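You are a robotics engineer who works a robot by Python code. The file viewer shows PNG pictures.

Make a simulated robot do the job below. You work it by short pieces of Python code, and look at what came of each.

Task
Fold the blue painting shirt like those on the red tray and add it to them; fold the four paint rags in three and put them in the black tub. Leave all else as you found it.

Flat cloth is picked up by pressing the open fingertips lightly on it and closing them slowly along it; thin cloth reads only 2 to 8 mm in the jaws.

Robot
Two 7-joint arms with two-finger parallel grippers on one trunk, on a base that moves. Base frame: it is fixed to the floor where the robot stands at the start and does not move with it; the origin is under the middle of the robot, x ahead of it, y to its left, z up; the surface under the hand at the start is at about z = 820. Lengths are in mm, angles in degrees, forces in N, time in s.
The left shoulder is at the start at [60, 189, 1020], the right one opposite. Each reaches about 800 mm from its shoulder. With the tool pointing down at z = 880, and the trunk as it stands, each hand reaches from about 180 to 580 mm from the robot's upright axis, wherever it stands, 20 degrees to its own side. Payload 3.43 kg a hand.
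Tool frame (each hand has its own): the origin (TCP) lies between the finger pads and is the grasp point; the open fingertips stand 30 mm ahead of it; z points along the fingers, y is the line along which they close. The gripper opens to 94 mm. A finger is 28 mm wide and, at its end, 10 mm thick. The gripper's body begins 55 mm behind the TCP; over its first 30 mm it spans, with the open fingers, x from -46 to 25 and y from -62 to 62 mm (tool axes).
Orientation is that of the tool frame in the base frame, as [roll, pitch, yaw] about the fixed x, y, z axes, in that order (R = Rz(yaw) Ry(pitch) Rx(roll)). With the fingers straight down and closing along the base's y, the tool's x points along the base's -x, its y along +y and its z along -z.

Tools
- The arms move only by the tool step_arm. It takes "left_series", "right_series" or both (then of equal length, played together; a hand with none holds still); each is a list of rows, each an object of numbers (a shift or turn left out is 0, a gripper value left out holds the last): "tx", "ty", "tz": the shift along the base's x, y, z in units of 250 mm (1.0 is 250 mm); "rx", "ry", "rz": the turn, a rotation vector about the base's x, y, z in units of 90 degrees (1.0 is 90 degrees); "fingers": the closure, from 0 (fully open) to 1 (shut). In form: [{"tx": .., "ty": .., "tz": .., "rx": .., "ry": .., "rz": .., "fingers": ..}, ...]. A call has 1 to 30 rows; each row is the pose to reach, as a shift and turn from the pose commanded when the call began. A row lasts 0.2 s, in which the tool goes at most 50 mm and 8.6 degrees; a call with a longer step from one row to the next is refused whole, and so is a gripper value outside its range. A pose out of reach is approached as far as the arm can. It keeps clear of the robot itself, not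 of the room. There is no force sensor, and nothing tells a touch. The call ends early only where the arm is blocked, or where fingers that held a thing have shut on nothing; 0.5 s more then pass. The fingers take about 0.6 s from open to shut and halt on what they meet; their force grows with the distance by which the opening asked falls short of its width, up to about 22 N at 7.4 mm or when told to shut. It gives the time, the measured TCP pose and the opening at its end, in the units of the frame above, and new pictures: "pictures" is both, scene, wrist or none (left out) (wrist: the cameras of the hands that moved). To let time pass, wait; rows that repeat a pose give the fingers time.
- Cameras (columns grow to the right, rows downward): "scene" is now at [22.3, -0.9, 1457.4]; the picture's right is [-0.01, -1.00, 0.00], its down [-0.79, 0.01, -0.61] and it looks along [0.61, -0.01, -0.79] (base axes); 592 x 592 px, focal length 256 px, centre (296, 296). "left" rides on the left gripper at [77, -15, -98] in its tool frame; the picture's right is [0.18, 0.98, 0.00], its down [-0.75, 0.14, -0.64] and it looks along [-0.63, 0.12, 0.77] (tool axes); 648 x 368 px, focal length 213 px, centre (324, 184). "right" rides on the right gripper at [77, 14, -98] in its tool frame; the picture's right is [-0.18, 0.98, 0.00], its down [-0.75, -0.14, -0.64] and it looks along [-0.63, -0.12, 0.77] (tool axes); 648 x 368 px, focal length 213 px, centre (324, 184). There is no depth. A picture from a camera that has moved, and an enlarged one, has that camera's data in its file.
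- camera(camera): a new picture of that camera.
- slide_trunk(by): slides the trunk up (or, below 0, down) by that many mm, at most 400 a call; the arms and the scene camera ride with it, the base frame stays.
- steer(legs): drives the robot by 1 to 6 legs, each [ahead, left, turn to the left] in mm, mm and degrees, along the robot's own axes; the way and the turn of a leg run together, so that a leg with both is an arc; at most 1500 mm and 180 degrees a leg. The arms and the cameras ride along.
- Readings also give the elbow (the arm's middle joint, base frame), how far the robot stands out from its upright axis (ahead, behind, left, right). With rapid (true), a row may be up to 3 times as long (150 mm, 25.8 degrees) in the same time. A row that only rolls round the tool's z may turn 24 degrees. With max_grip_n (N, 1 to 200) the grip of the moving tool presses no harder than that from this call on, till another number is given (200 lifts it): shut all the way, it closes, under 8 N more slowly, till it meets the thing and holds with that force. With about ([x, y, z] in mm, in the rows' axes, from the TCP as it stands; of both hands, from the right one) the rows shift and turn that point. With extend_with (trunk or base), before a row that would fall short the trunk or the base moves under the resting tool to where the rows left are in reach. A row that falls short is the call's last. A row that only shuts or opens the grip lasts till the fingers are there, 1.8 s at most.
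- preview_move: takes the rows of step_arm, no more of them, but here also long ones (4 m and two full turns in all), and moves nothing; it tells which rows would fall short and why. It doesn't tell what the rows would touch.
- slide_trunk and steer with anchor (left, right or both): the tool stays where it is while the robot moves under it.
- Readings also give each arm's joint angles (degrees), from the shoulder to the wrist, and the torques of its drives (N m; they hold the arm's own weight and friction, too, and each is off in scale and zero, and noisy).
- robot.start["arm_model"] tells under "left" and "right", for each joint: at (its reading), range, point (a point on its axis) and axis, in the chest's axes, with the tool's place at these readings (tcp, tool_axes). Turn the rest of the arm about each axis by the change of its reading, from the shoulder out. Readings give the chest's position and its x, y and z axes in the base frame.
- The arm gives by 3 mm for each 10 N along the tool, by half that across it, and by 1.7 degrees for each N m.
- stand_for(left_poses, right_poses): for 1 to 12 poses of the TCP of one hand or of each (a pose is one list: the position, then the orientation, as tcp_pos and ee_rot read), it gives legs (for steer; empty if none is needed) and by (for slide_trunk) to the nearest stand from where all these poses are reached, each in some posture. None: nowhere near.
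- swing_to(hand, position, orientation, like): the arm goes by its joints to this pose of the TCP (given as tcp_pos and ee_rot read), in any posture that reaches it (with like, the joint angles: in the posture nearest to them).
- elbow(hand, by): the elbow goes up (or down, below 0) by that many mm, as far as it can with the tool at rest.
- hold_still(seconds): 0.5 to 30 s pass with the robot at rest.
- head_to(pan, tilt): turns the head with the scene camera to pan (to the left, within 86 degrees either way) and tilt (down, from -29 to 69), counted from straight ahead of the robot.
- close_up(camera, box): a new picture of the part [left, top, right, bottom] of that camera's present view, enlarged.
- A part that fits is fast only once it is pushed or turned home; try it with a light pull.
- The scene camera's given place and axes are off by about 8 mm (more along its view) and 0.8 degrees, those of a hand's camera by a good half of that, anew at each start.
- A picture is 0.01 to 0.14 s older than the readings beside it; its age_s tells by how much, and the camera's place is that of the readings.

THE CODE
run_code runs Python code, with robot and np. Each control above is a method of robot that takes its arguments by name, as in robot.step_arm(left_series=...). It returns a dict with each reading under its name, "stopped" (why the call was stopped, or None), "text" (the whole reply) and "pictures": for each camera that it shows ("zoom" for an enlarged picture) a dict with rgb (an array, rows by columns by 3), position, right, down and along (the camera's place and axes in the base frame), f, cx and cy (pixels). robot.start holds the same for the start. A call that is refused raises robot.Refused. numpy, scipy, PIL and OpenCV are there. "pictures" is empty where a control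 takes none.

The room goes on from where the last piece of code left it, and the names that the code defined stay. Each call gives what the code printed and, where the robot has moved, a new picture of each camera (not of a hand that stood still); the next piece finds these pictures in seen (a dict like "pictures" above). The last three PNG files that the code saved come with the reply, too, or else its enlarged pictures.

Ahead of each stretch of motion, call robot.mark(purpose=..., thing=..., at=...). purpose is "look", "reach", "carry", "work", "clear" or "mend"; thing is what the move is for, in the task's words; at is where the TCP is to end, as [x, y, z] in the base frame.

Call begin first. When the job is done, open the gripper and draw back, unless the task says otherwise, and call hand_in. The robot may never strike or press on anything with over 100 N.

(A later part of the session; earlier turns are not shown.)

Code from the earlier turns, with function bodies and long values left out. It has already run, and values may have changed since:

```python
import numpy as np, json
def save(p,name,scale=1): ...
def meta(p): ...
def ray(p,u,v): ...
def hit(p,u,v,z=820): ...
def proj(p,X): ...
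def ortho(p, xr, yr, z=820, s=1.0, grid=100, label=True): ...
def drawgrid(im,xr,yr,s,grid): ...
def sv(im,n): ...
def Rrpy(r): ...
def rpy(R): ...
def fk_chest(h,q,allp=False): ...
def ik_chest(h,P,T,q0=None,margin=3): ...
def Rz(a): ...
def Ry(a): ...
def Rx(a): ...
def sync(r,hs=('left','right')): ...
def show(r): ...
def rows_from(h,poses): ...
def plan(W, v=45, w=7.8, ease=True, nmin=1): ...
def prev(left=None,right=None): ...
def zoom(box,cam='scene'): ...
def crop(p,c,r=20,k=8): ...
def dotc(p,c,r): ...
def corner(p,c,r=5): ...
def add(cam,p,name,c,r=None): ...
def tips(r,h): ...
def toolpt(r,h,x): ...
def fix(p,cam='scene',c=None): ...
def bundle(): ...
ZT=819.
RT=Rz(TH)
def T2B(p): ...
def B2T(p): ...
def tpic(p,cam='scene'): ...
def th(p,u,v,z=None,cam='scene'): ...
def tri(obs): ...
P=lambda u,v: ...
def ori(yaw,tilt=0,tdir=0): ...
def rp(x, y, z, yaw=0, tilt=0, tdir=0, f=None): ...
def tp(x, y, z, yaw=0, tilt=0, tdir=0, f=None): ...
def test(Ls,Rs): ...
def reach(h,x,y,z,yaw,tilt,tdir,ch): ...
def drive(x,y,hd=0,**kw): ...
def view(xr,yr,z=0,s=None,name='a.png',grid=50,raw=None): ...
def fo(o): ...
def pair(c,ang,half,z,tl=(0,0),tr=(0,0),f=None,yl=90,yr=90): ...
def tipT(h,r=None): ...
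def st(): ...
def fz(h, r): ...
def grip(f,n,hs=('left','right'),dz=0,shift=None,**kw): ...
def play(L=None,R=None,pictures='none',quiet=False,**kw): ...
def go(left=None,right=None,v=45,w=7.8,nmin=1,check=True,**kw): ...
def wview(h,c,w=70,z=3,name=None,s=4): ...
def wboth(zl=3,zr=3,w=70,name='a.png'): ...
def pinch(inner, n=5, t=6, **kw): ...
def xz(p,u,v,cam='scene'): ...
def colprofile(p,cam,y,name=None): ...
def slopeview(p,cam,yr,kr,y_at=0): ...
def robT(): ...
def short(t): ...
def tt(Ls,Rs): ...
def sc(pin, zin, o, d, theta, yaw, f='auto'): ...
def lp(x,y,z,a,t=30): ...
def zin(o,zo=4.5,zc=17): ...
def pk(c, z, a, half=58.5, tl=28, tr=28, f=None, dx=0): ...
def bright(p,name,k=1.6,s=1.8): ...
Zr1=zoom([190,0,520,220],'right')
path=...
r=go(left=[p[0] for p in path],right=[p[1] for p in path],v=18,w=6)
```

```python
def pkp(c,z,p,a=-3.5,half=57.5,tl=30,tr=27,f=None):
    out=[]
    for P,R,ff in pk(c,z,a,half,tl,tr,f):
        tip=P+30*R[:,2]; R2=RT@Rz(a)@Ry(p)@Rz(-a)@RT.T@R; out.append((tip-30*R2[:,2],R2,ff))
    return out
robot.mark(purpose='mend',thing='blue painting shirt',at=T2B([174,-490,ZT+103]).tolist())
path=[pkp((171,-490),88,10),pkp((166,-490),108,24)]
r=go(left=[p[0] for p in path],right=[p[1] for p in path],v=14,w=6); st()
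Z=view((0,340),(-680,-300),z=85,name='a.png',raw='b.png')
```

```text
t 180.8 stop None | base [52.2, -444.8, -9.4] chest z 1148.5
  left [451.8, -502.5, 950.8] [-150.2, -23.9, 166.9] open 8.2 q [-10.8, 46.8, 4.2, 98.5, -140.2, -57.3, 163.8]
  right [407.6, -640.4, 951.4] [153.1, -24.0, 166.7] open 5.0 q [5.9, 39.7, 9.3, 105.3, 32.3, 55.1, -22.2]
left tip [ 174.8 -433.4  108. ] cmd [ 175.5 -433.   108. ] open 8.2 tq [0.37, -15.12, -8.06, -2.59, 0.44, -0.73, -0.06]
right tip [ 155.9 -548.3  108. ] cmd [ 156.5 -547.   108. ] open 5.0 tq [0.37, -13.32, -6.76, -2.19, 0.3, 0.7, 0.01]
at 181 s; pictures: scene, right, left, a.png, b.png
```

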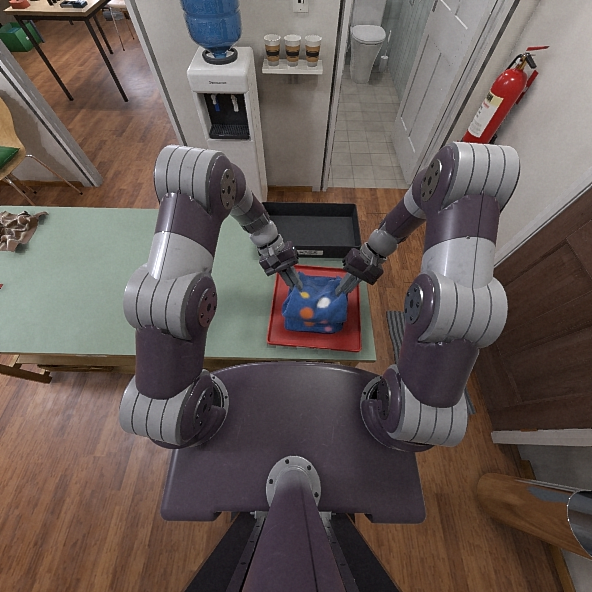

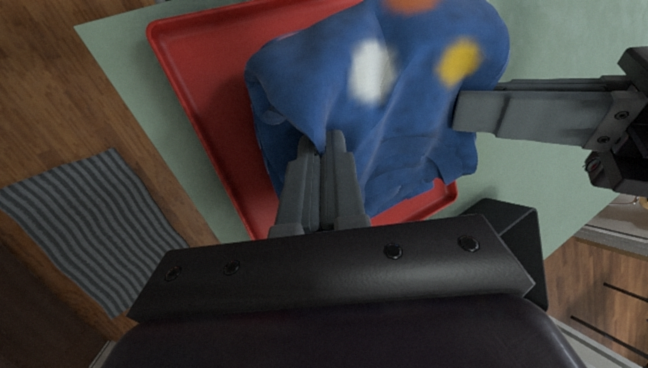

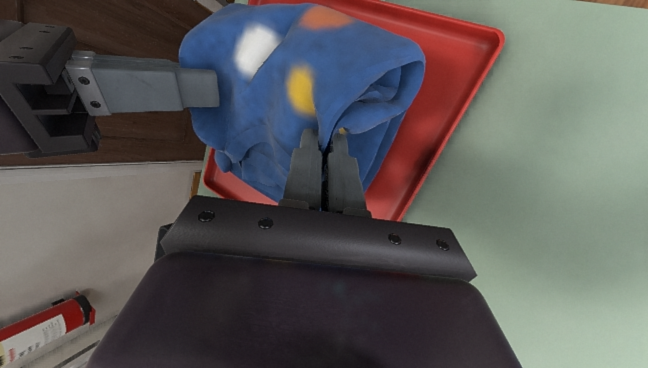

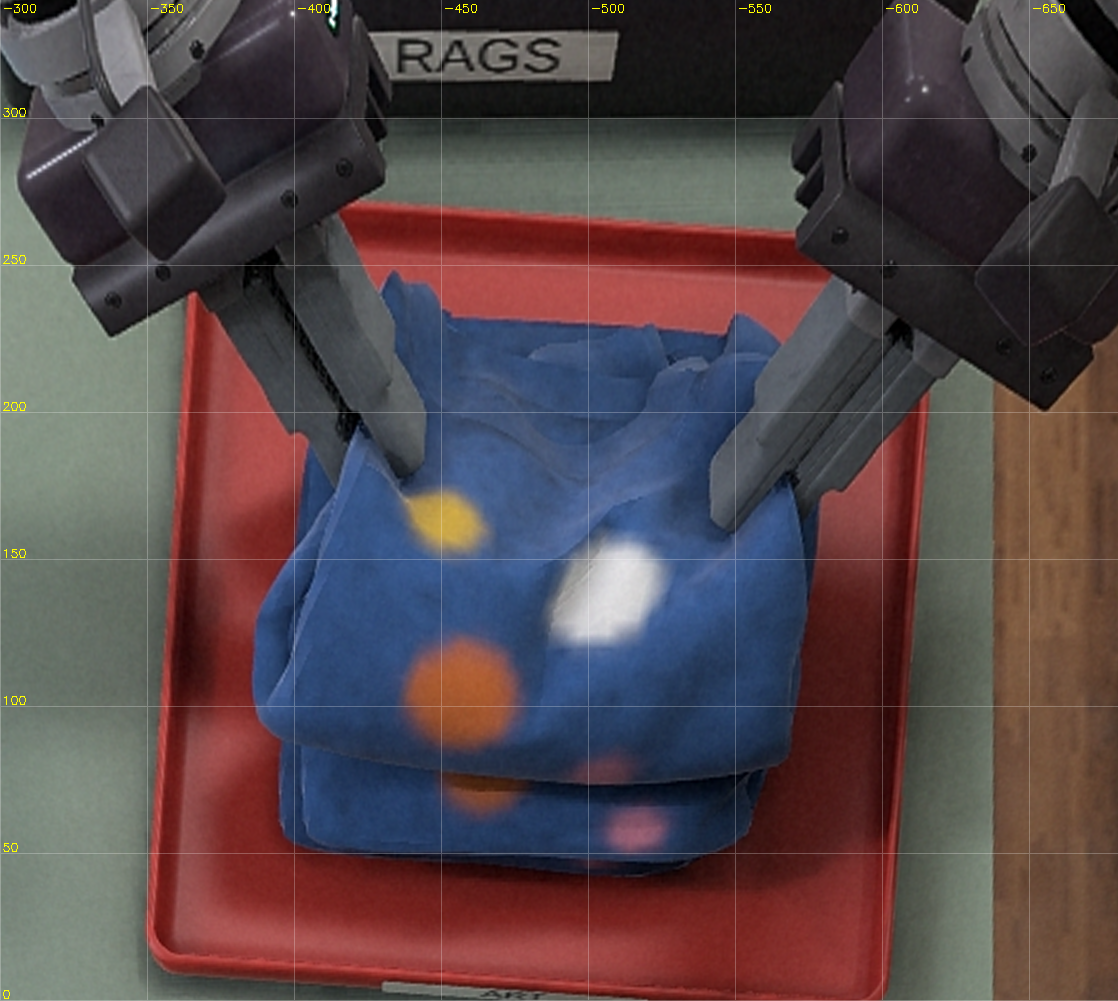

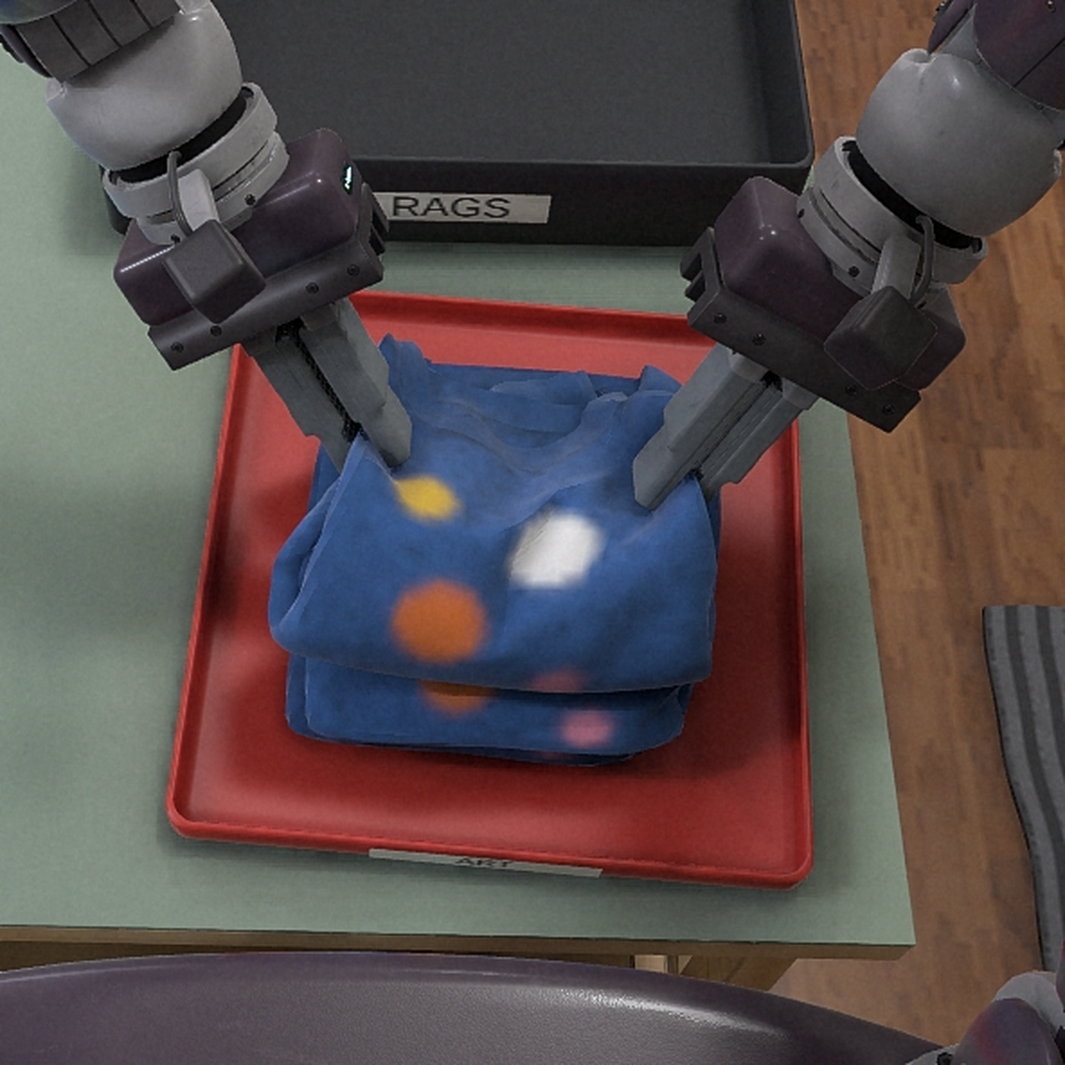

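```python
path=[pkp((166,-490),132,14),pkp((150,-489),134,4),pkp((132,-488),108,0),pkp((120,-487),82,0)]
r=go(left=[p[0] for p in path],right=[p[1] for p in path],v=18,w=6); st()
Z=view((-20,340),(-680,-300),z=70,name='c.png')
path=[pkp((150,-490),80,-4),pkp((177,-492),80,-4)]
r=go(left=[p[0] for p in path],right=[p[1] for p in path],v=14,w=6); st()
Z=view((0,340),(-680,-300),z=70,name='a.png',raw='b.png')
```

```text
t 183.0 stop None | base [52.3, -444.8, -9.4] chest z 1148.3
  left [397.2, -490.3, 928.0] [-150.1, -0.2, 167.0] open 8.2 q [-13.9, 26.9, 23.4, 118.5, -99.4, -29.9, 112.9]
  right [352.4, -626.9, 927.9] [153.1, -0.2, 166.5] open 5.0 q [6.9, 17.9, 32.1, 122.4, 72.3, 28.2, -73.6]
left tip [ 129.4 -431.2   83. ] cmd [ 129.5 -430.    82. ] open 8.2 tq [0.18, -10.53, -5.79, -0.72, -0.11, -0.28, -0.15]
right tip [ 110.  -544.9   82.1] cmd [ 110.5 -544.    82. ] open 5.0 tq [0.12, -9.15, -5.54, -0.74, -0.03, 0.48, -0.02]
t 184.8 stop None | base [52.2, -444.7, -9.4] chest z 1148.2
  left [450.7, -503.9, 924.8] [-150.2, 3.9, 166.7] open 8.2 q [-12.8, 33.1, 18.9, 111.0, -104.0, -29.7, 116.5]
  right [405.1, -641.1, 926.2] [153.2, 3.9, 166.9] open 5.0 q [6.8, 23.1, 29.1, 114.5, 69.3, 29.0, -70.4]
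left tip [ 186.2 -435.7   79.8] cmd [ 186.5 -435.    80. ] open 8.2 tq [0.33, -13.06, -7.36, -2.39, 0.26, -0.44, -0.15]
right tip [ 166.1 -550.2   80.5] cmd [ 167.5 -549.    80. ] open 5.0 tq [0.09, -11.0, -6.3, -1.98, 0.25, 0.39, -0.08]
at 185 s; pictures: scene, right, left, c.png, a.png, b.png
```

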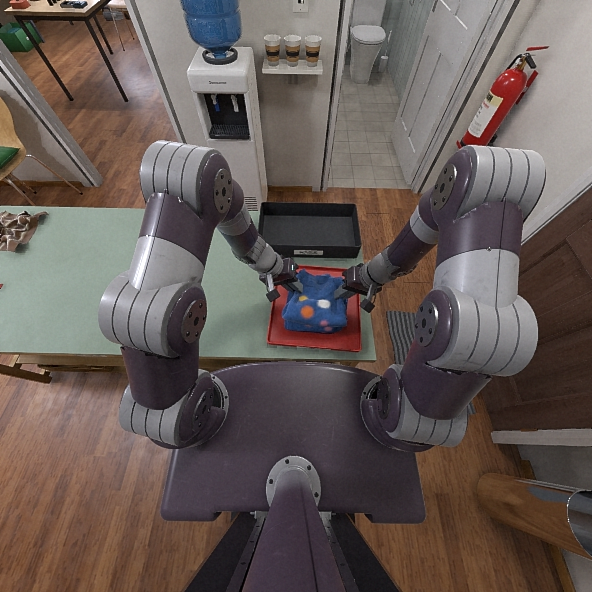

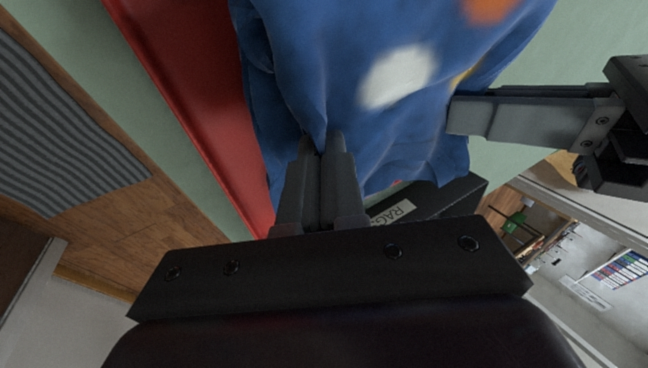

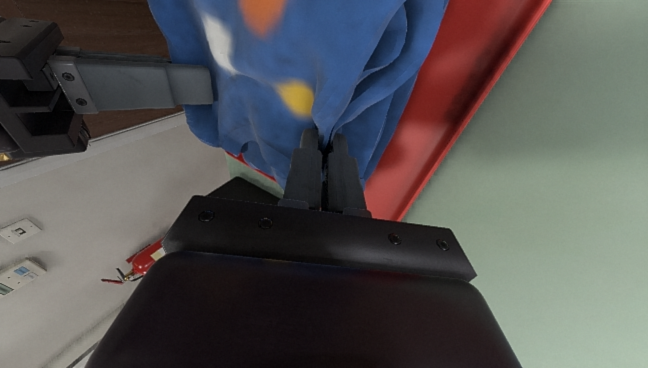

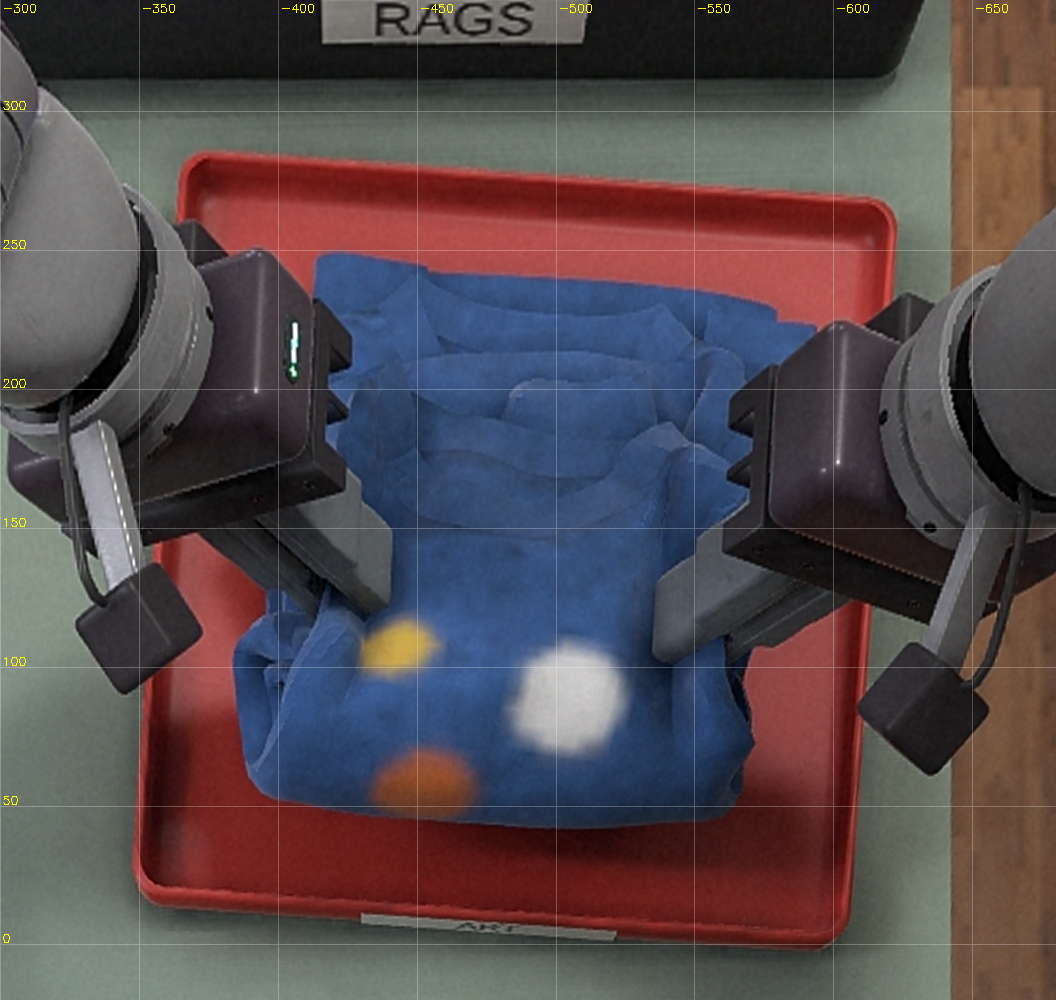

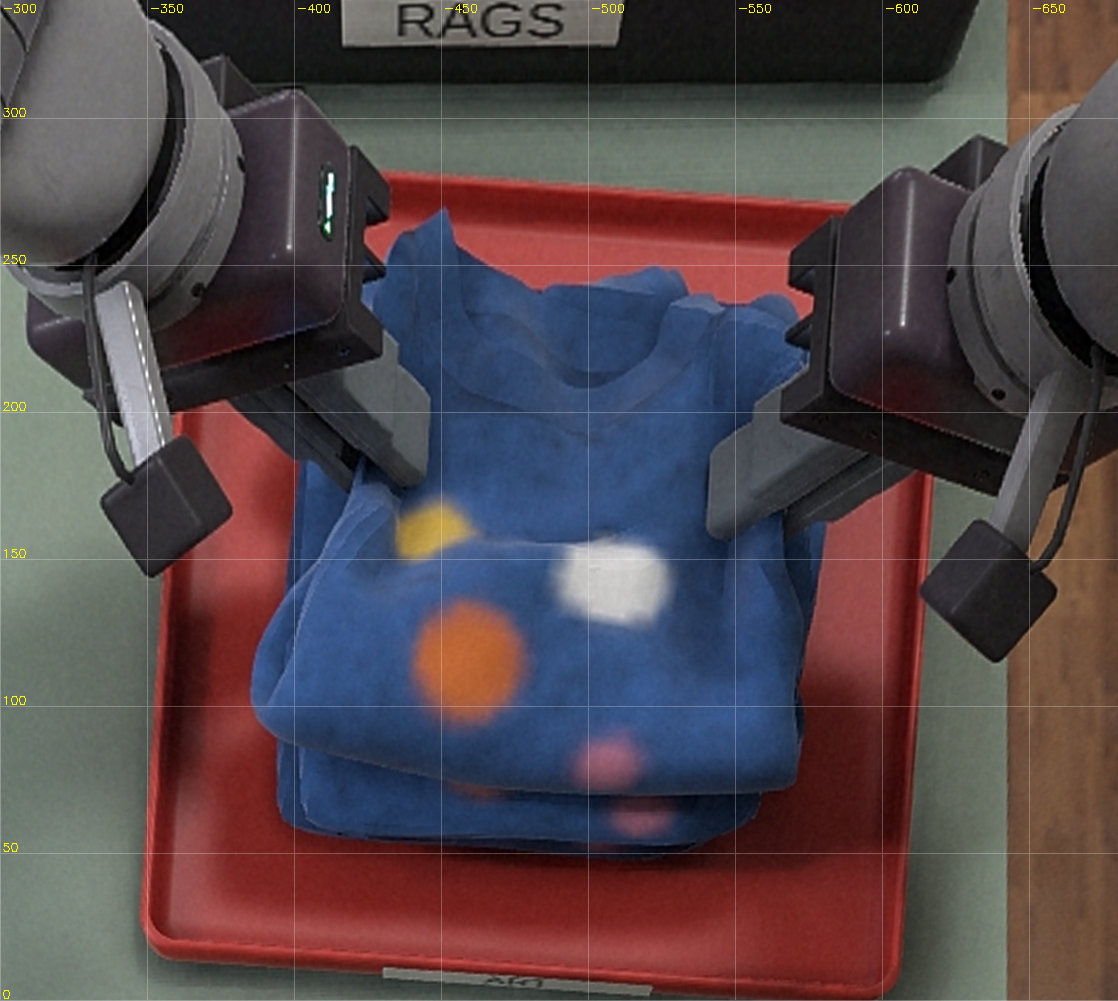

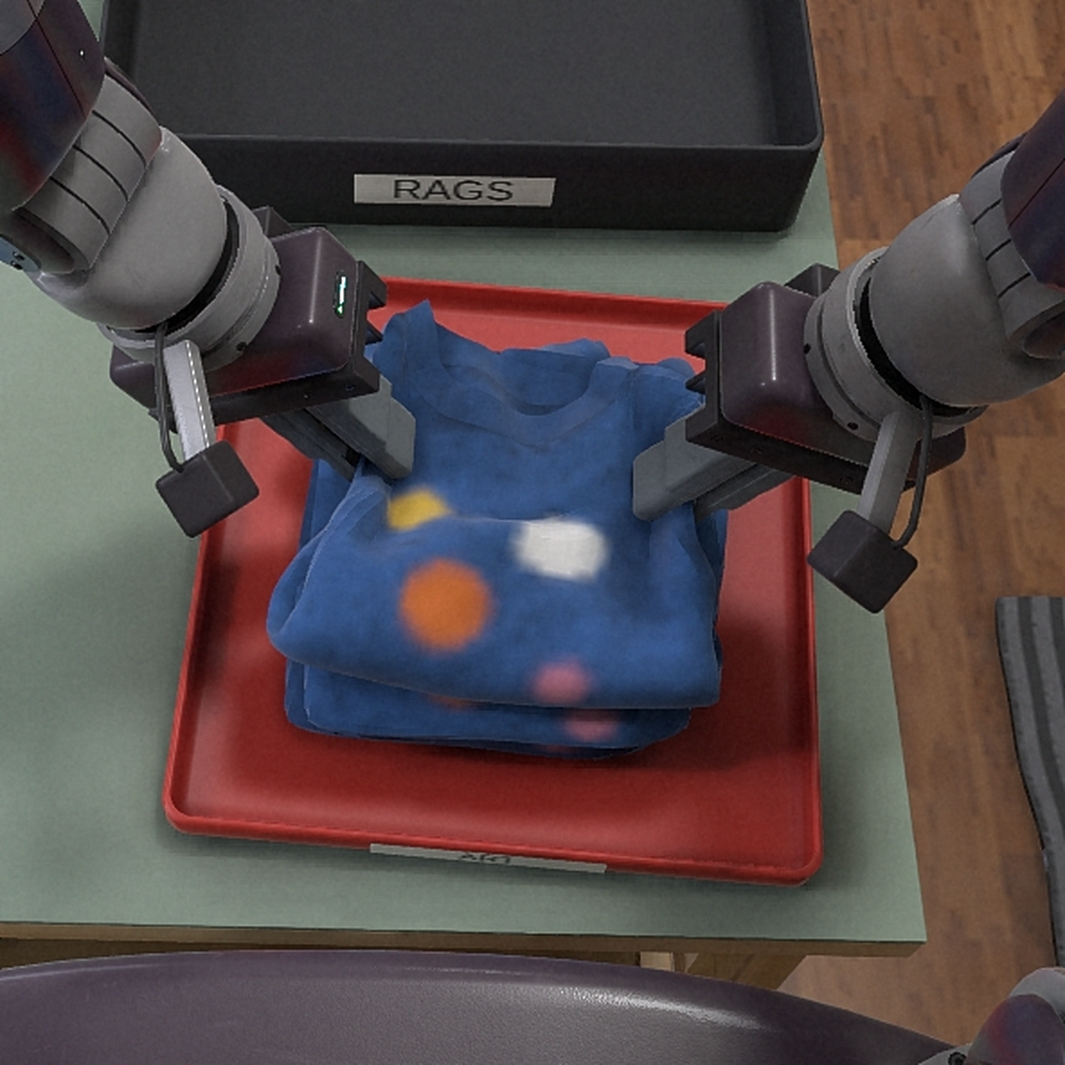

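```python
bright(zoom([280,255,350,310]),'a.png',1.3,1.8)
bright(zoom([330,100,500,220],'right'),'b.png',1.6,1.8)
bright(zoom([160,80,420,220],'left'),'c.png',1.4,1.8)
```

```text
at 185 s; pictures: a.png, b.png, c.png
```

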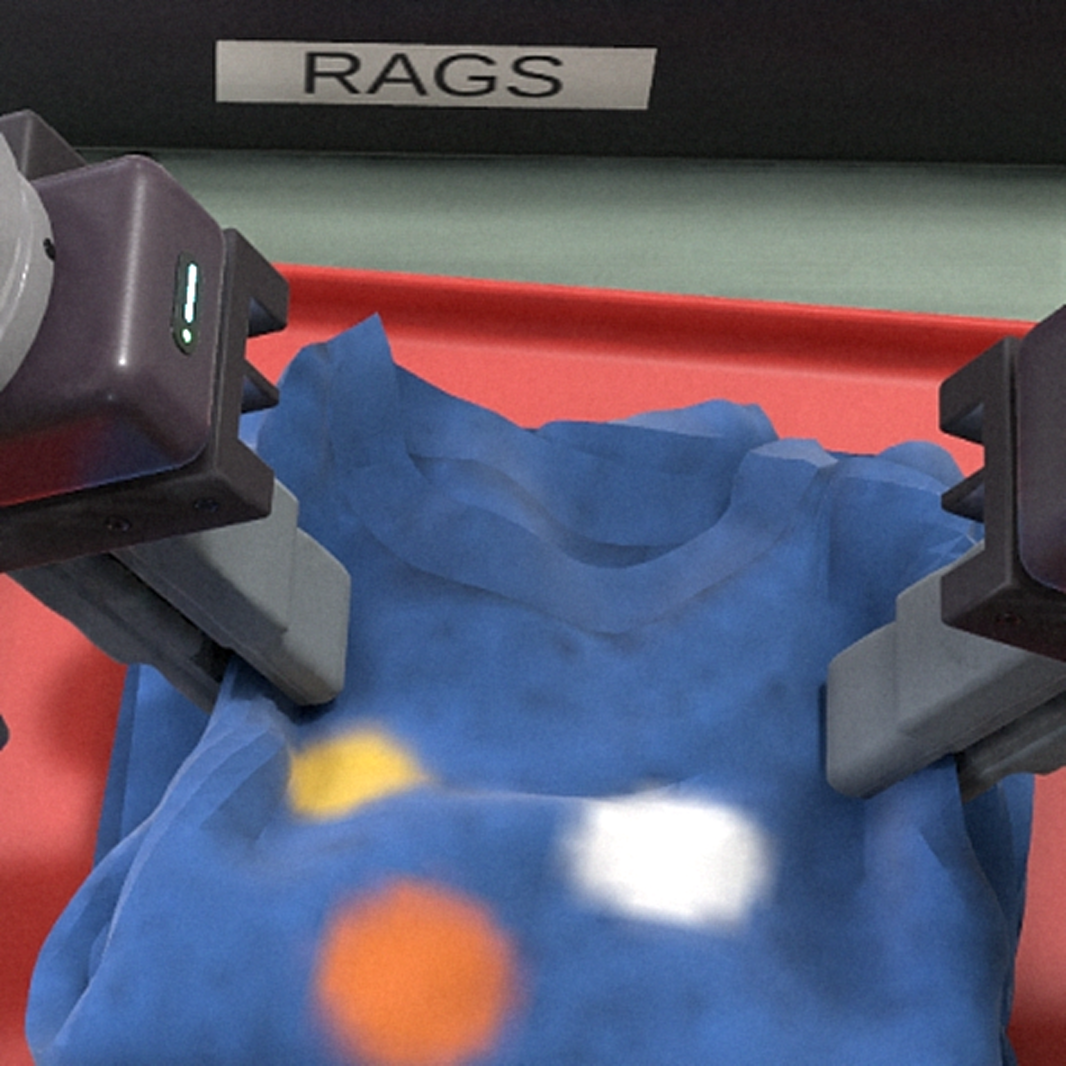

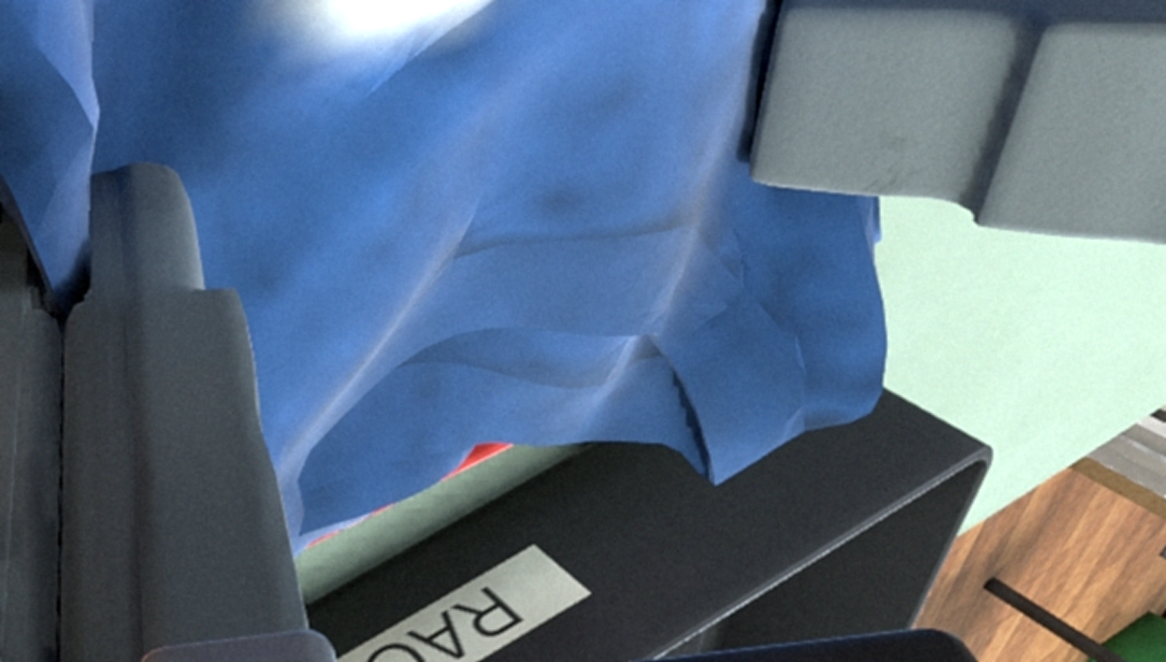

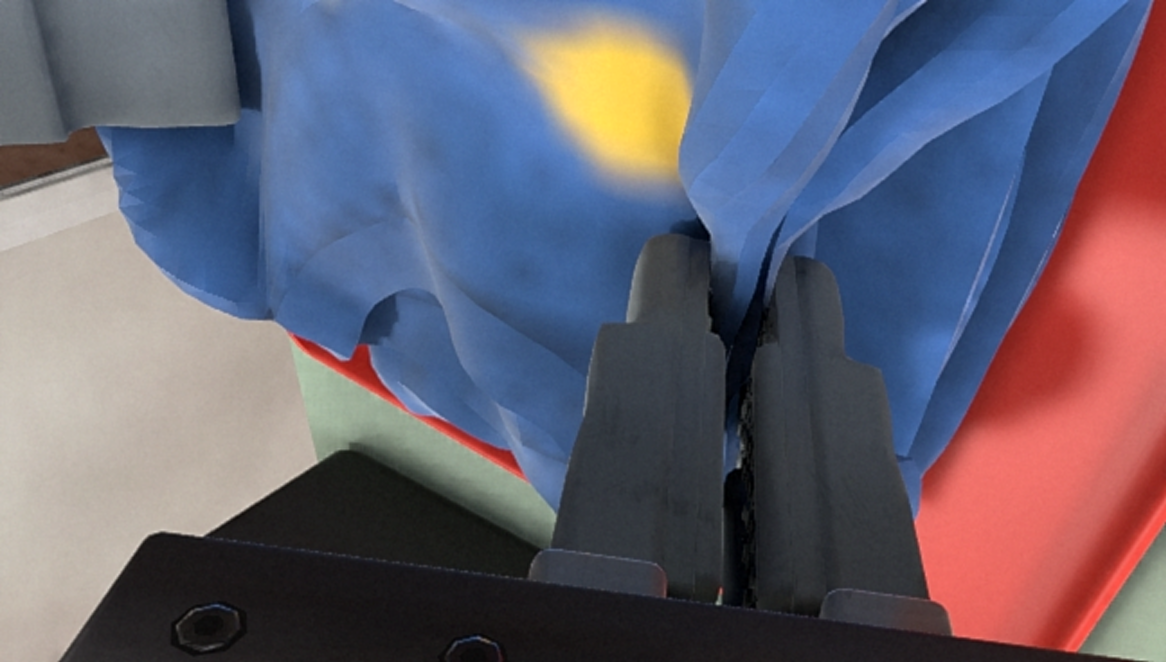

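```python
path=[pkp((165,-491),112,0,half=50),pkp((166,-490),150,0,half=41,tl=28,tr=28)]
r=go(left=[p[0] for p in path],right=[p[1] for p in path],v=18,w=6); st()
Z=view((0,340),(-680,-300),z=120,name=None,raw='a.png')
```

```text
t 186.3 stop None | base [52.2, -444.8, -9.4] chest z 1148.2
  left [438.3, -517.8, 995.4] [-152.0, -0.1, 166.6] open 8.2 q [-16.2, 27.8, 7.4, 116.4, -125.7, -34.4, 145.2]
  right [401.3, -621.9, 995.9] [152.1, 0.0, 166.7] open 5.0 q [4.0, 17.4, 17.3, 121.2, 52.2, 36.3, -46.7]
left tip [ 174.5 -450.5  149.9] cmd [ 174.5 -449.4  150. ] open 8.2 tq [0.32, -12.04, -7.37, -3.37, 0.35, -0.5, -0.14]
right tip [ 157.4 -531.3  150.4] cmd [ 157.5 -530.6  150. ] open 5.0 tq [0.24, -9.42, -6.23, -2.96, 0.38, 0.58, -0.08]
at 187 s; pictures: scene, right, left, a.png
```

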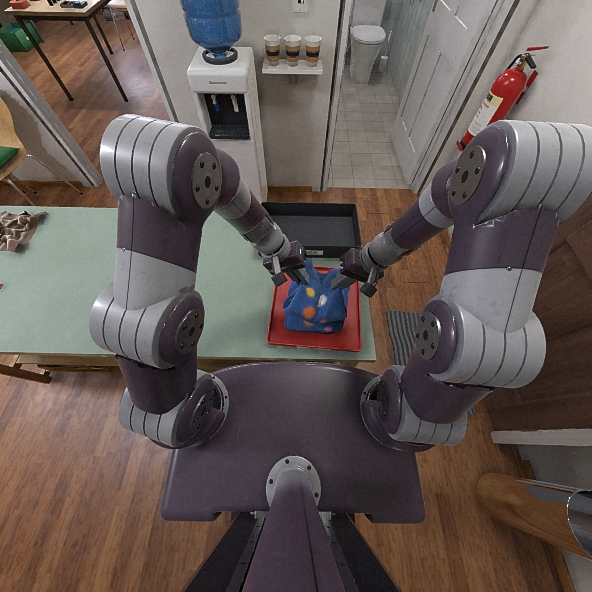

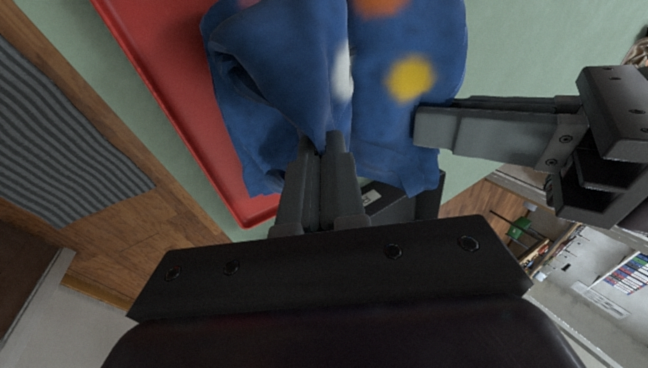

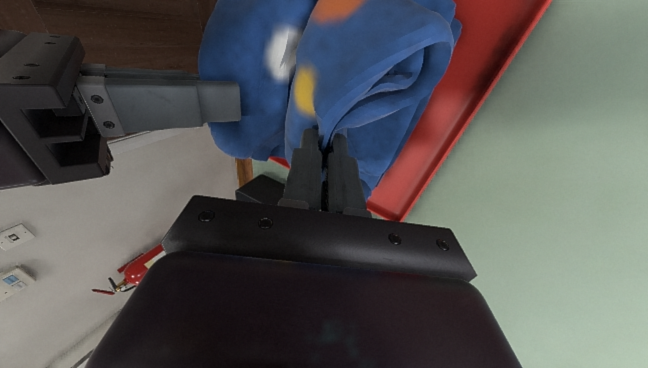

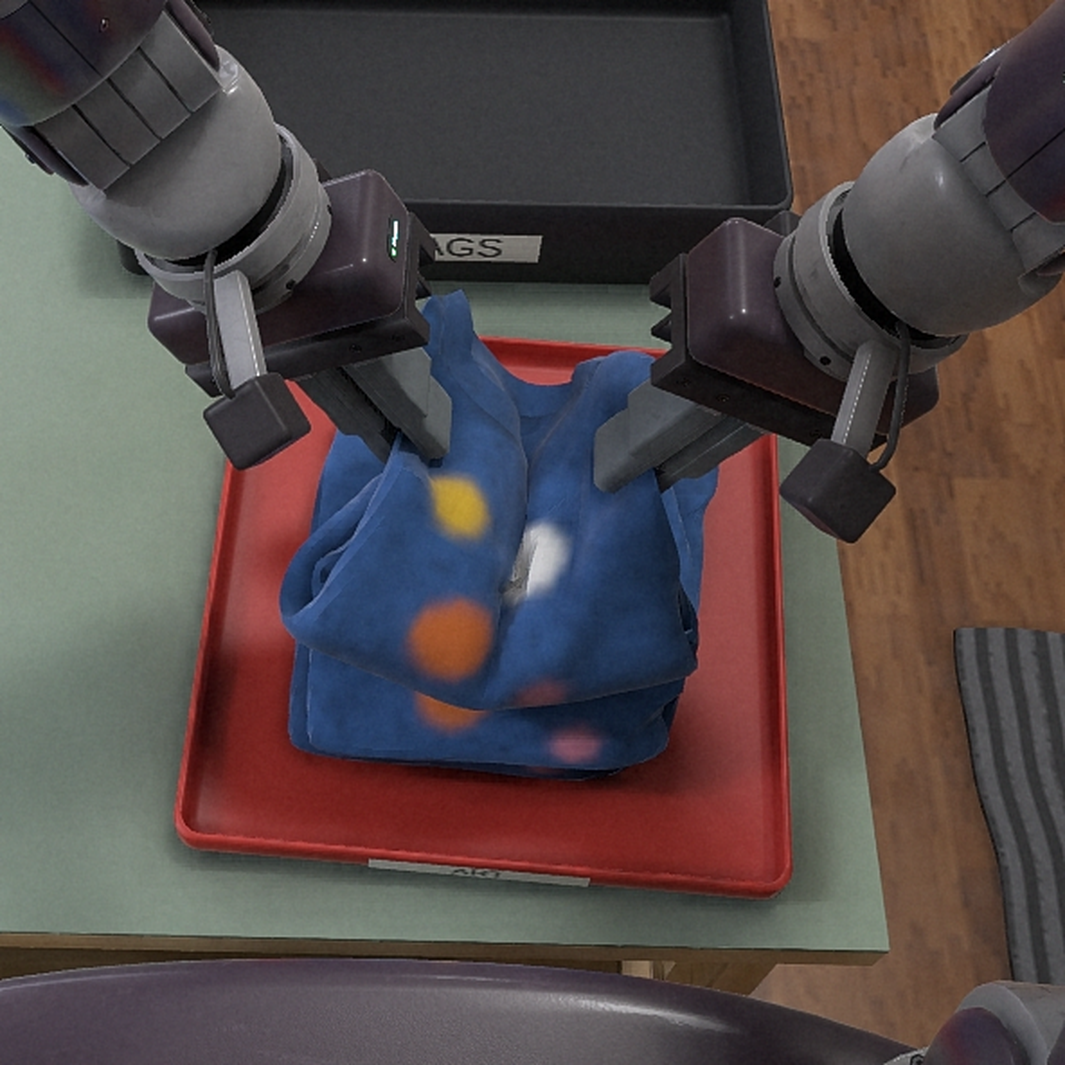

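```python
Ln=robot.camera(camera='left')['pictures']['left']; Rn=robot.camera(camera='right')['pictures']['right']
Zq=Z
for n,a_,b_,c_ in (('yellow',(460,507),(304,88),(410,78)),('orange',(449,637),(338,4),(378,0)),('foldR',(697,665),None,(211,45)),('foldL',(287,625),(452,40),None),('colL',(462,290),None,(411,197))):
    ob=[(tpic(Zq),np.array(a_)/1.8)]+([(tpic(Ln,'left'),b_)] if b_ else [])+([(tpic(Rn,'right'),c_)] if c_ else [])
    X,e=tri(ob); print(n,(X-[0,0,ZT]).round(),e)
for z in (60,75,90): print(z,th(Zq,485/1.8,710/1.8,ZT+z).round())
bright(zoom([170,0,480,220],'right'),'b.png',1.6,1.8)
bright(zoom([190,0,500,220],'left'),'c.png',1.4,1.8)
```

```text
yellow [ 134. -465.  156.] [array([ 0.9, -2.4]), array([ 1.7, -2. ]), array([-0.2, -0.5])]
orange [  92. -463.  126.] [array([ 2.3, -4.4]), array([ 4.3, -2.1]), array([-1.4, -3.1])]
foldR [  88. -565.  105.] [array([-1.3, -0.8]), array([-2.3, -0.7])]
foldL [ 100. -396.  110.] [array([ 2.9, -0.4]), array([4.4, 0. ])]
colL [ 238. -466.  162.] [array([ 0.7, -1.2]), array([-0. , -1.2])]
60 [  84. -480.  879.]
75 [  77. -479.  894.]
90 [  71. -478.  909.]
at 187 s; pictures: b.png, c.png
```

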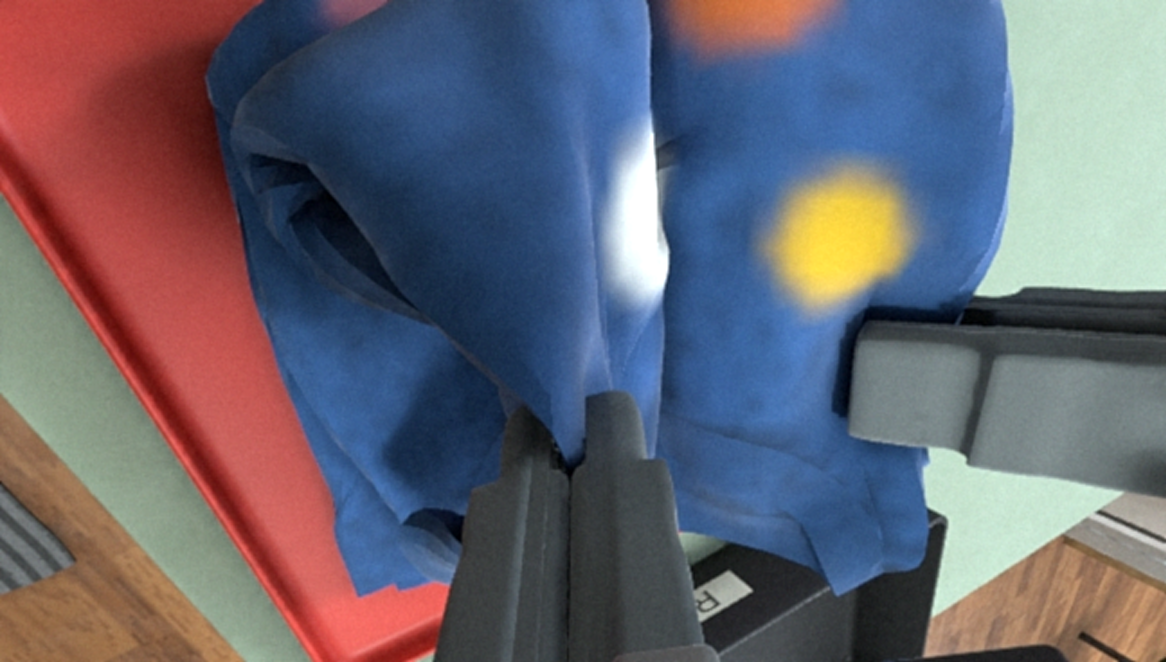

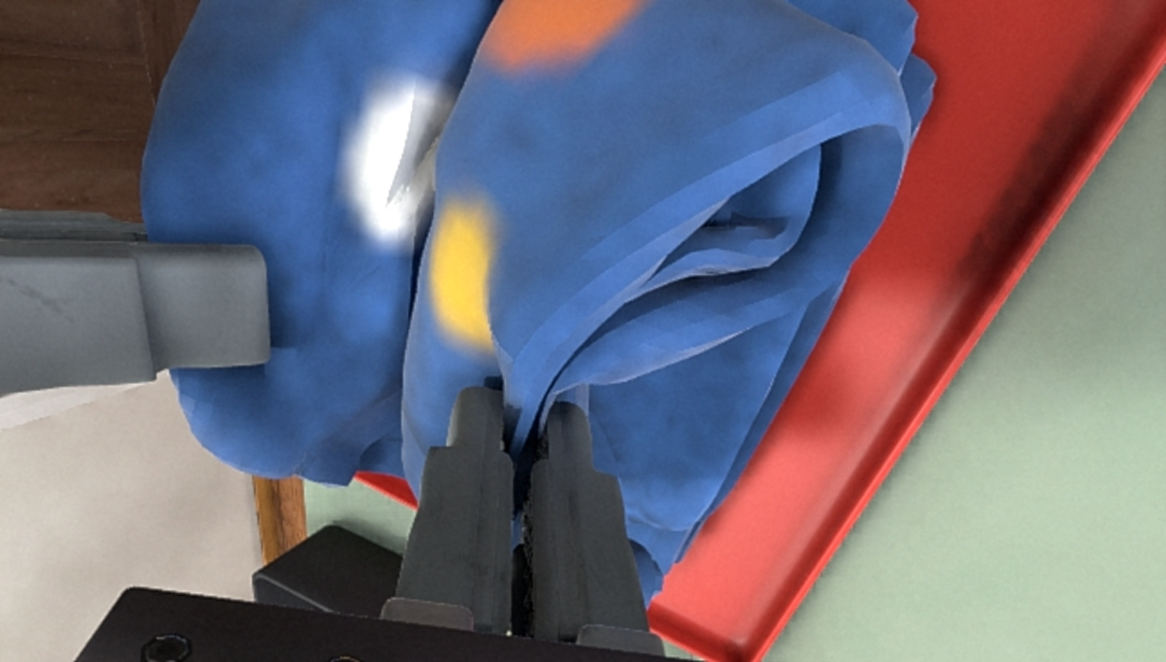

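```python
robot.mark(purpose='carry',thing='blue painting shirt',at=T2B([174,-435,ZT+105]).tolist())
path=[pkp((178,-492),148,-4,half=48),pkp((168,-492),120,-8,half=53),pkp((156,-492),96,-6,half=56),pkp((153,-492),84,-2,half=57.5),pkp((165,-493),79,0,half=58.5)]
r=go(left=[p[0] for p in path],right=[p[1] for p in path],v=16,w=6); st()
Z=view((0,340),(-680,-300),z=70,name='a.png',raw='b.png')
```

```text
t 189.4 stop None | base [52.2, -444.7, -9.4] chest z 1148.2
  left [440.7, -502.1, 924.2] [-150.0, -0.1, 166.9] open 8.2 q [-12.8, 35.3, 15.5, 112.5, -109.2, -31.5, 123.0]
  right [394.5, -641.4, 924.8] [153.0, -0.1, 166.8] open 5.0 q [7.3, 24.9, 26.7, 115.3, 62.9, 30.5, -63.5]
left tip [ 174.2 -435.6   79.2] cmd [ 174.6 -435.    79. ] open 8.2 tq [0.6, -11.99, -7.01, -2.4, 0.16, -0.38, -0.15]
right tip [ 153.9 -552.1   79.1] cmd [ 155.4 -551.    79. ] open 5.0 tq [0.62, -10.16, -6.55, -2.2, 0.17, 0.47, -0.02]
at 190 s; pictures: scene, right, left, a.png, b.png
```

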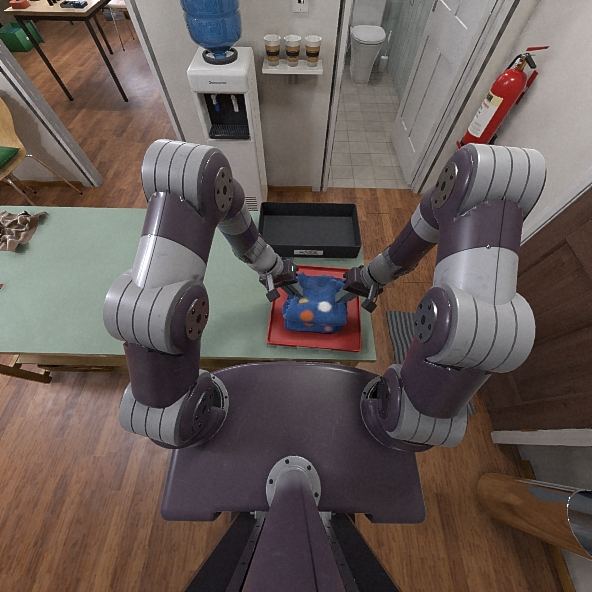

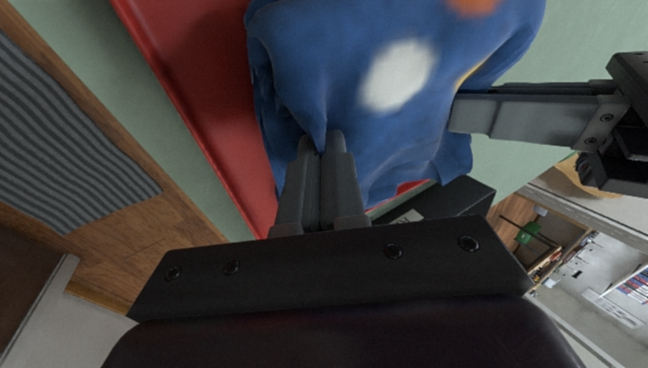

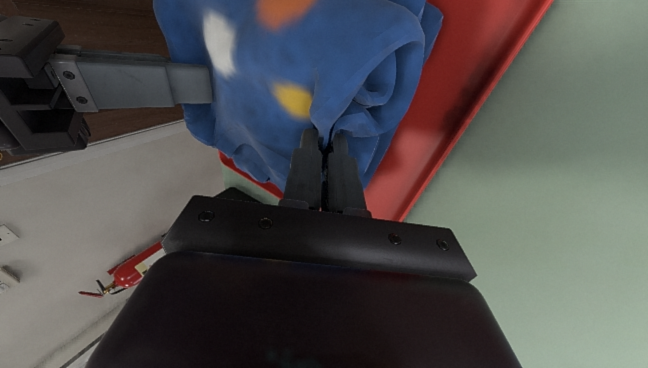

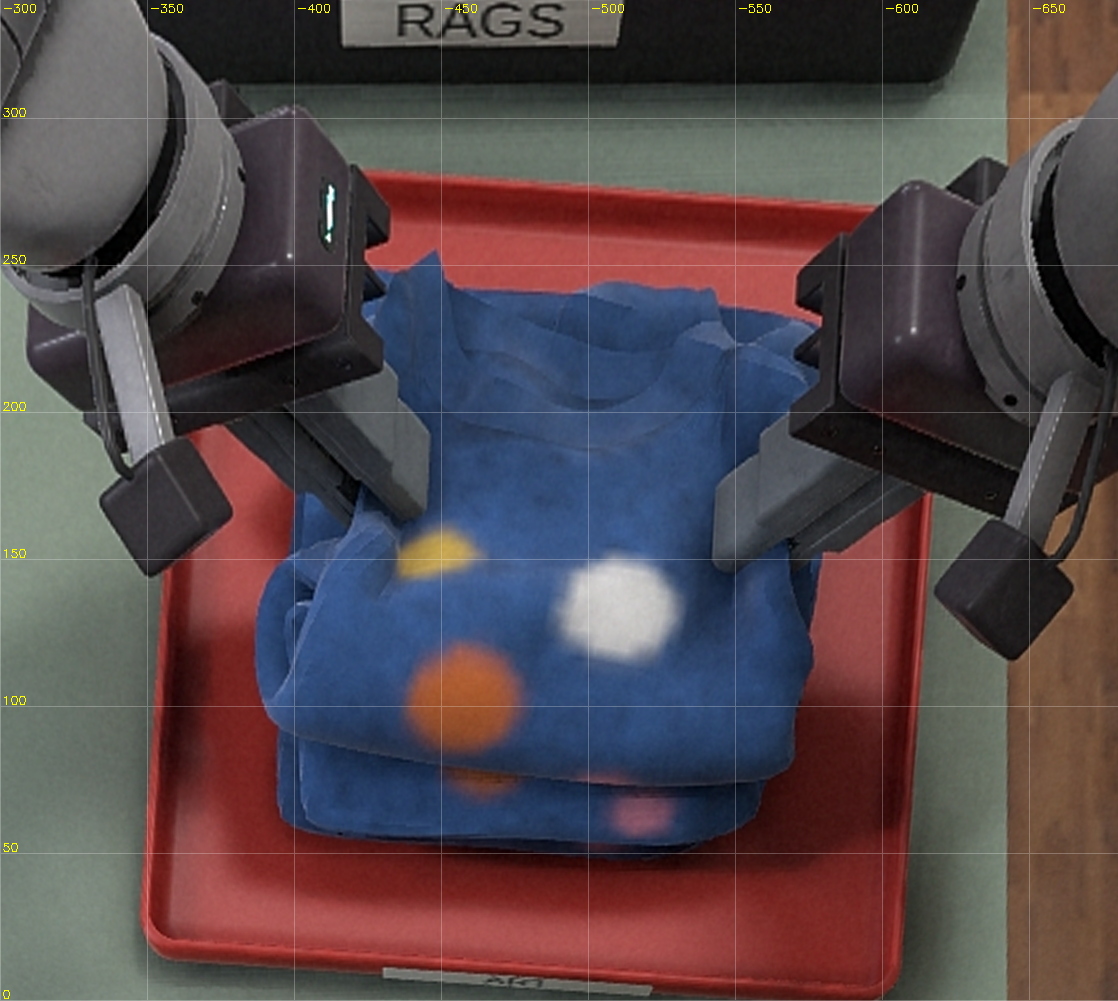

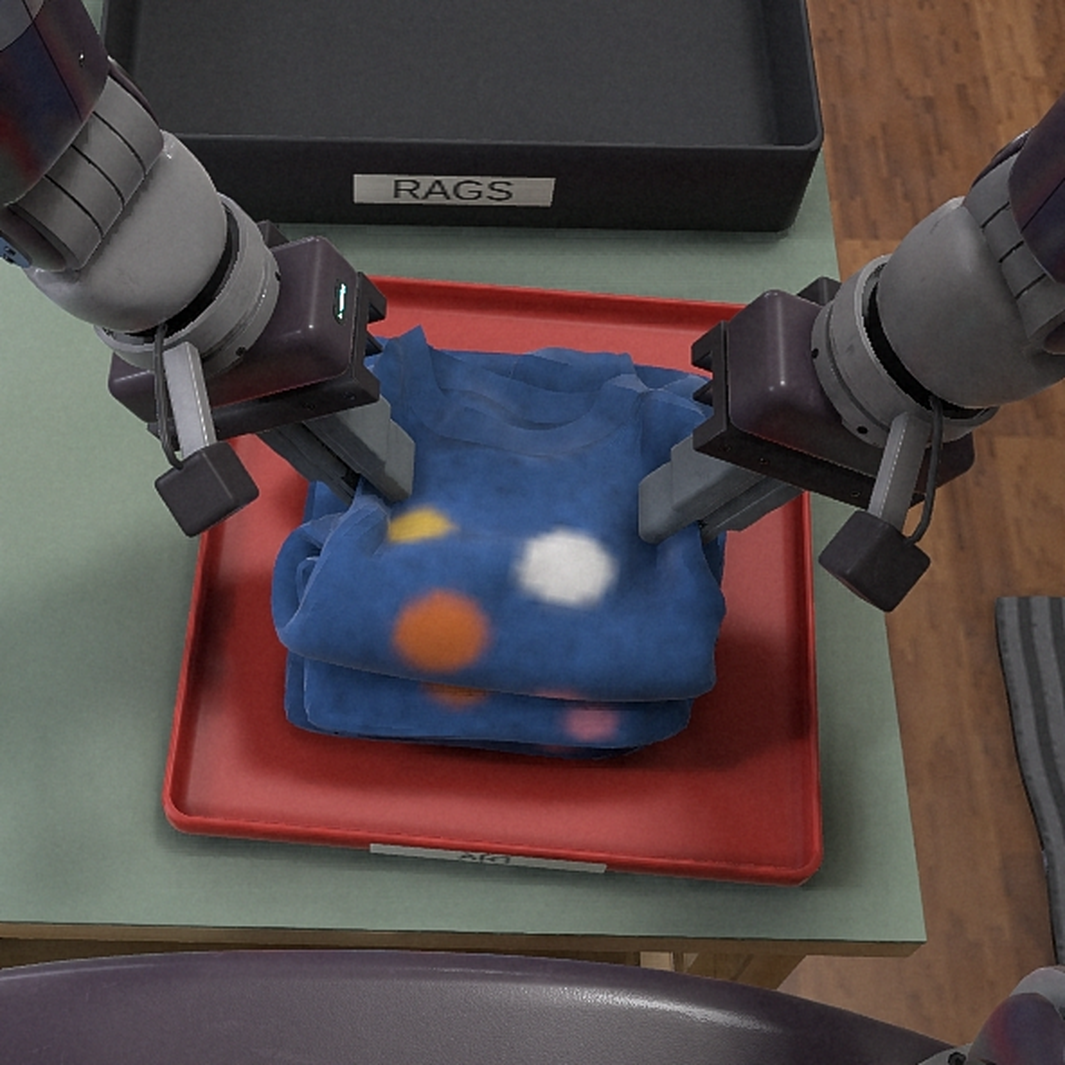

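```python
robot.mark(purpose='clear',thing='blue painting shirt',at=T2B([165,-340,ZT+170]).tolist())
path=[pkp((165,-493),78,0,half=63,tl=27,tr=25,f=fo(18)),pkp((165,-493),77,0,half=74,tl=20,tr=20,f=fo(36)),pkp((165,-493),78,0,half=118,tl=15,tr=15),pkp((160,-493),135,0,half=150,tl=15,tr=15)]
r=go(left=[p[0] for p in path],right=[p[1] for p in path],v=18,w=6); st()
Z=view((0,340),(-680,-300),z=75,name='a.png',raw='b.png')
```

```text
t 191.8 stop None | base [52.2, -444.7, -9.4] chest z 1148.2
  left [455.2, -419.6, 983.7] [-165.1, -0.1, 166.9] open 36.3 q [-7.3, 28.1, 2.4, 122.5, -148.7, -29.7, 156.2]
  right [371.1, -724.3, 982.2] [164.8, 0.0, 166.8] open 37.0 q [16.1, 19.4, 13.1, 123.3, 29.8, 31.0, -39.1]
left tip [ 175.  -344.5  135.7] cmd [ 175.1 -343.6  135. ] open 36.3 tq [0.09, -10.91, -6.81, -3.28, 0.1, -0.29, -0.03]
right tip [ 144.5 -643.5  134.2] cmd [ 144.9 -642.4  135. ] open 37.0 tq [-0.32, -9.04, -6.43, -2.87, 0.1, 0.32, -0.02]
at 192 s; pictures: scene, right, left, a.png, b.png
```

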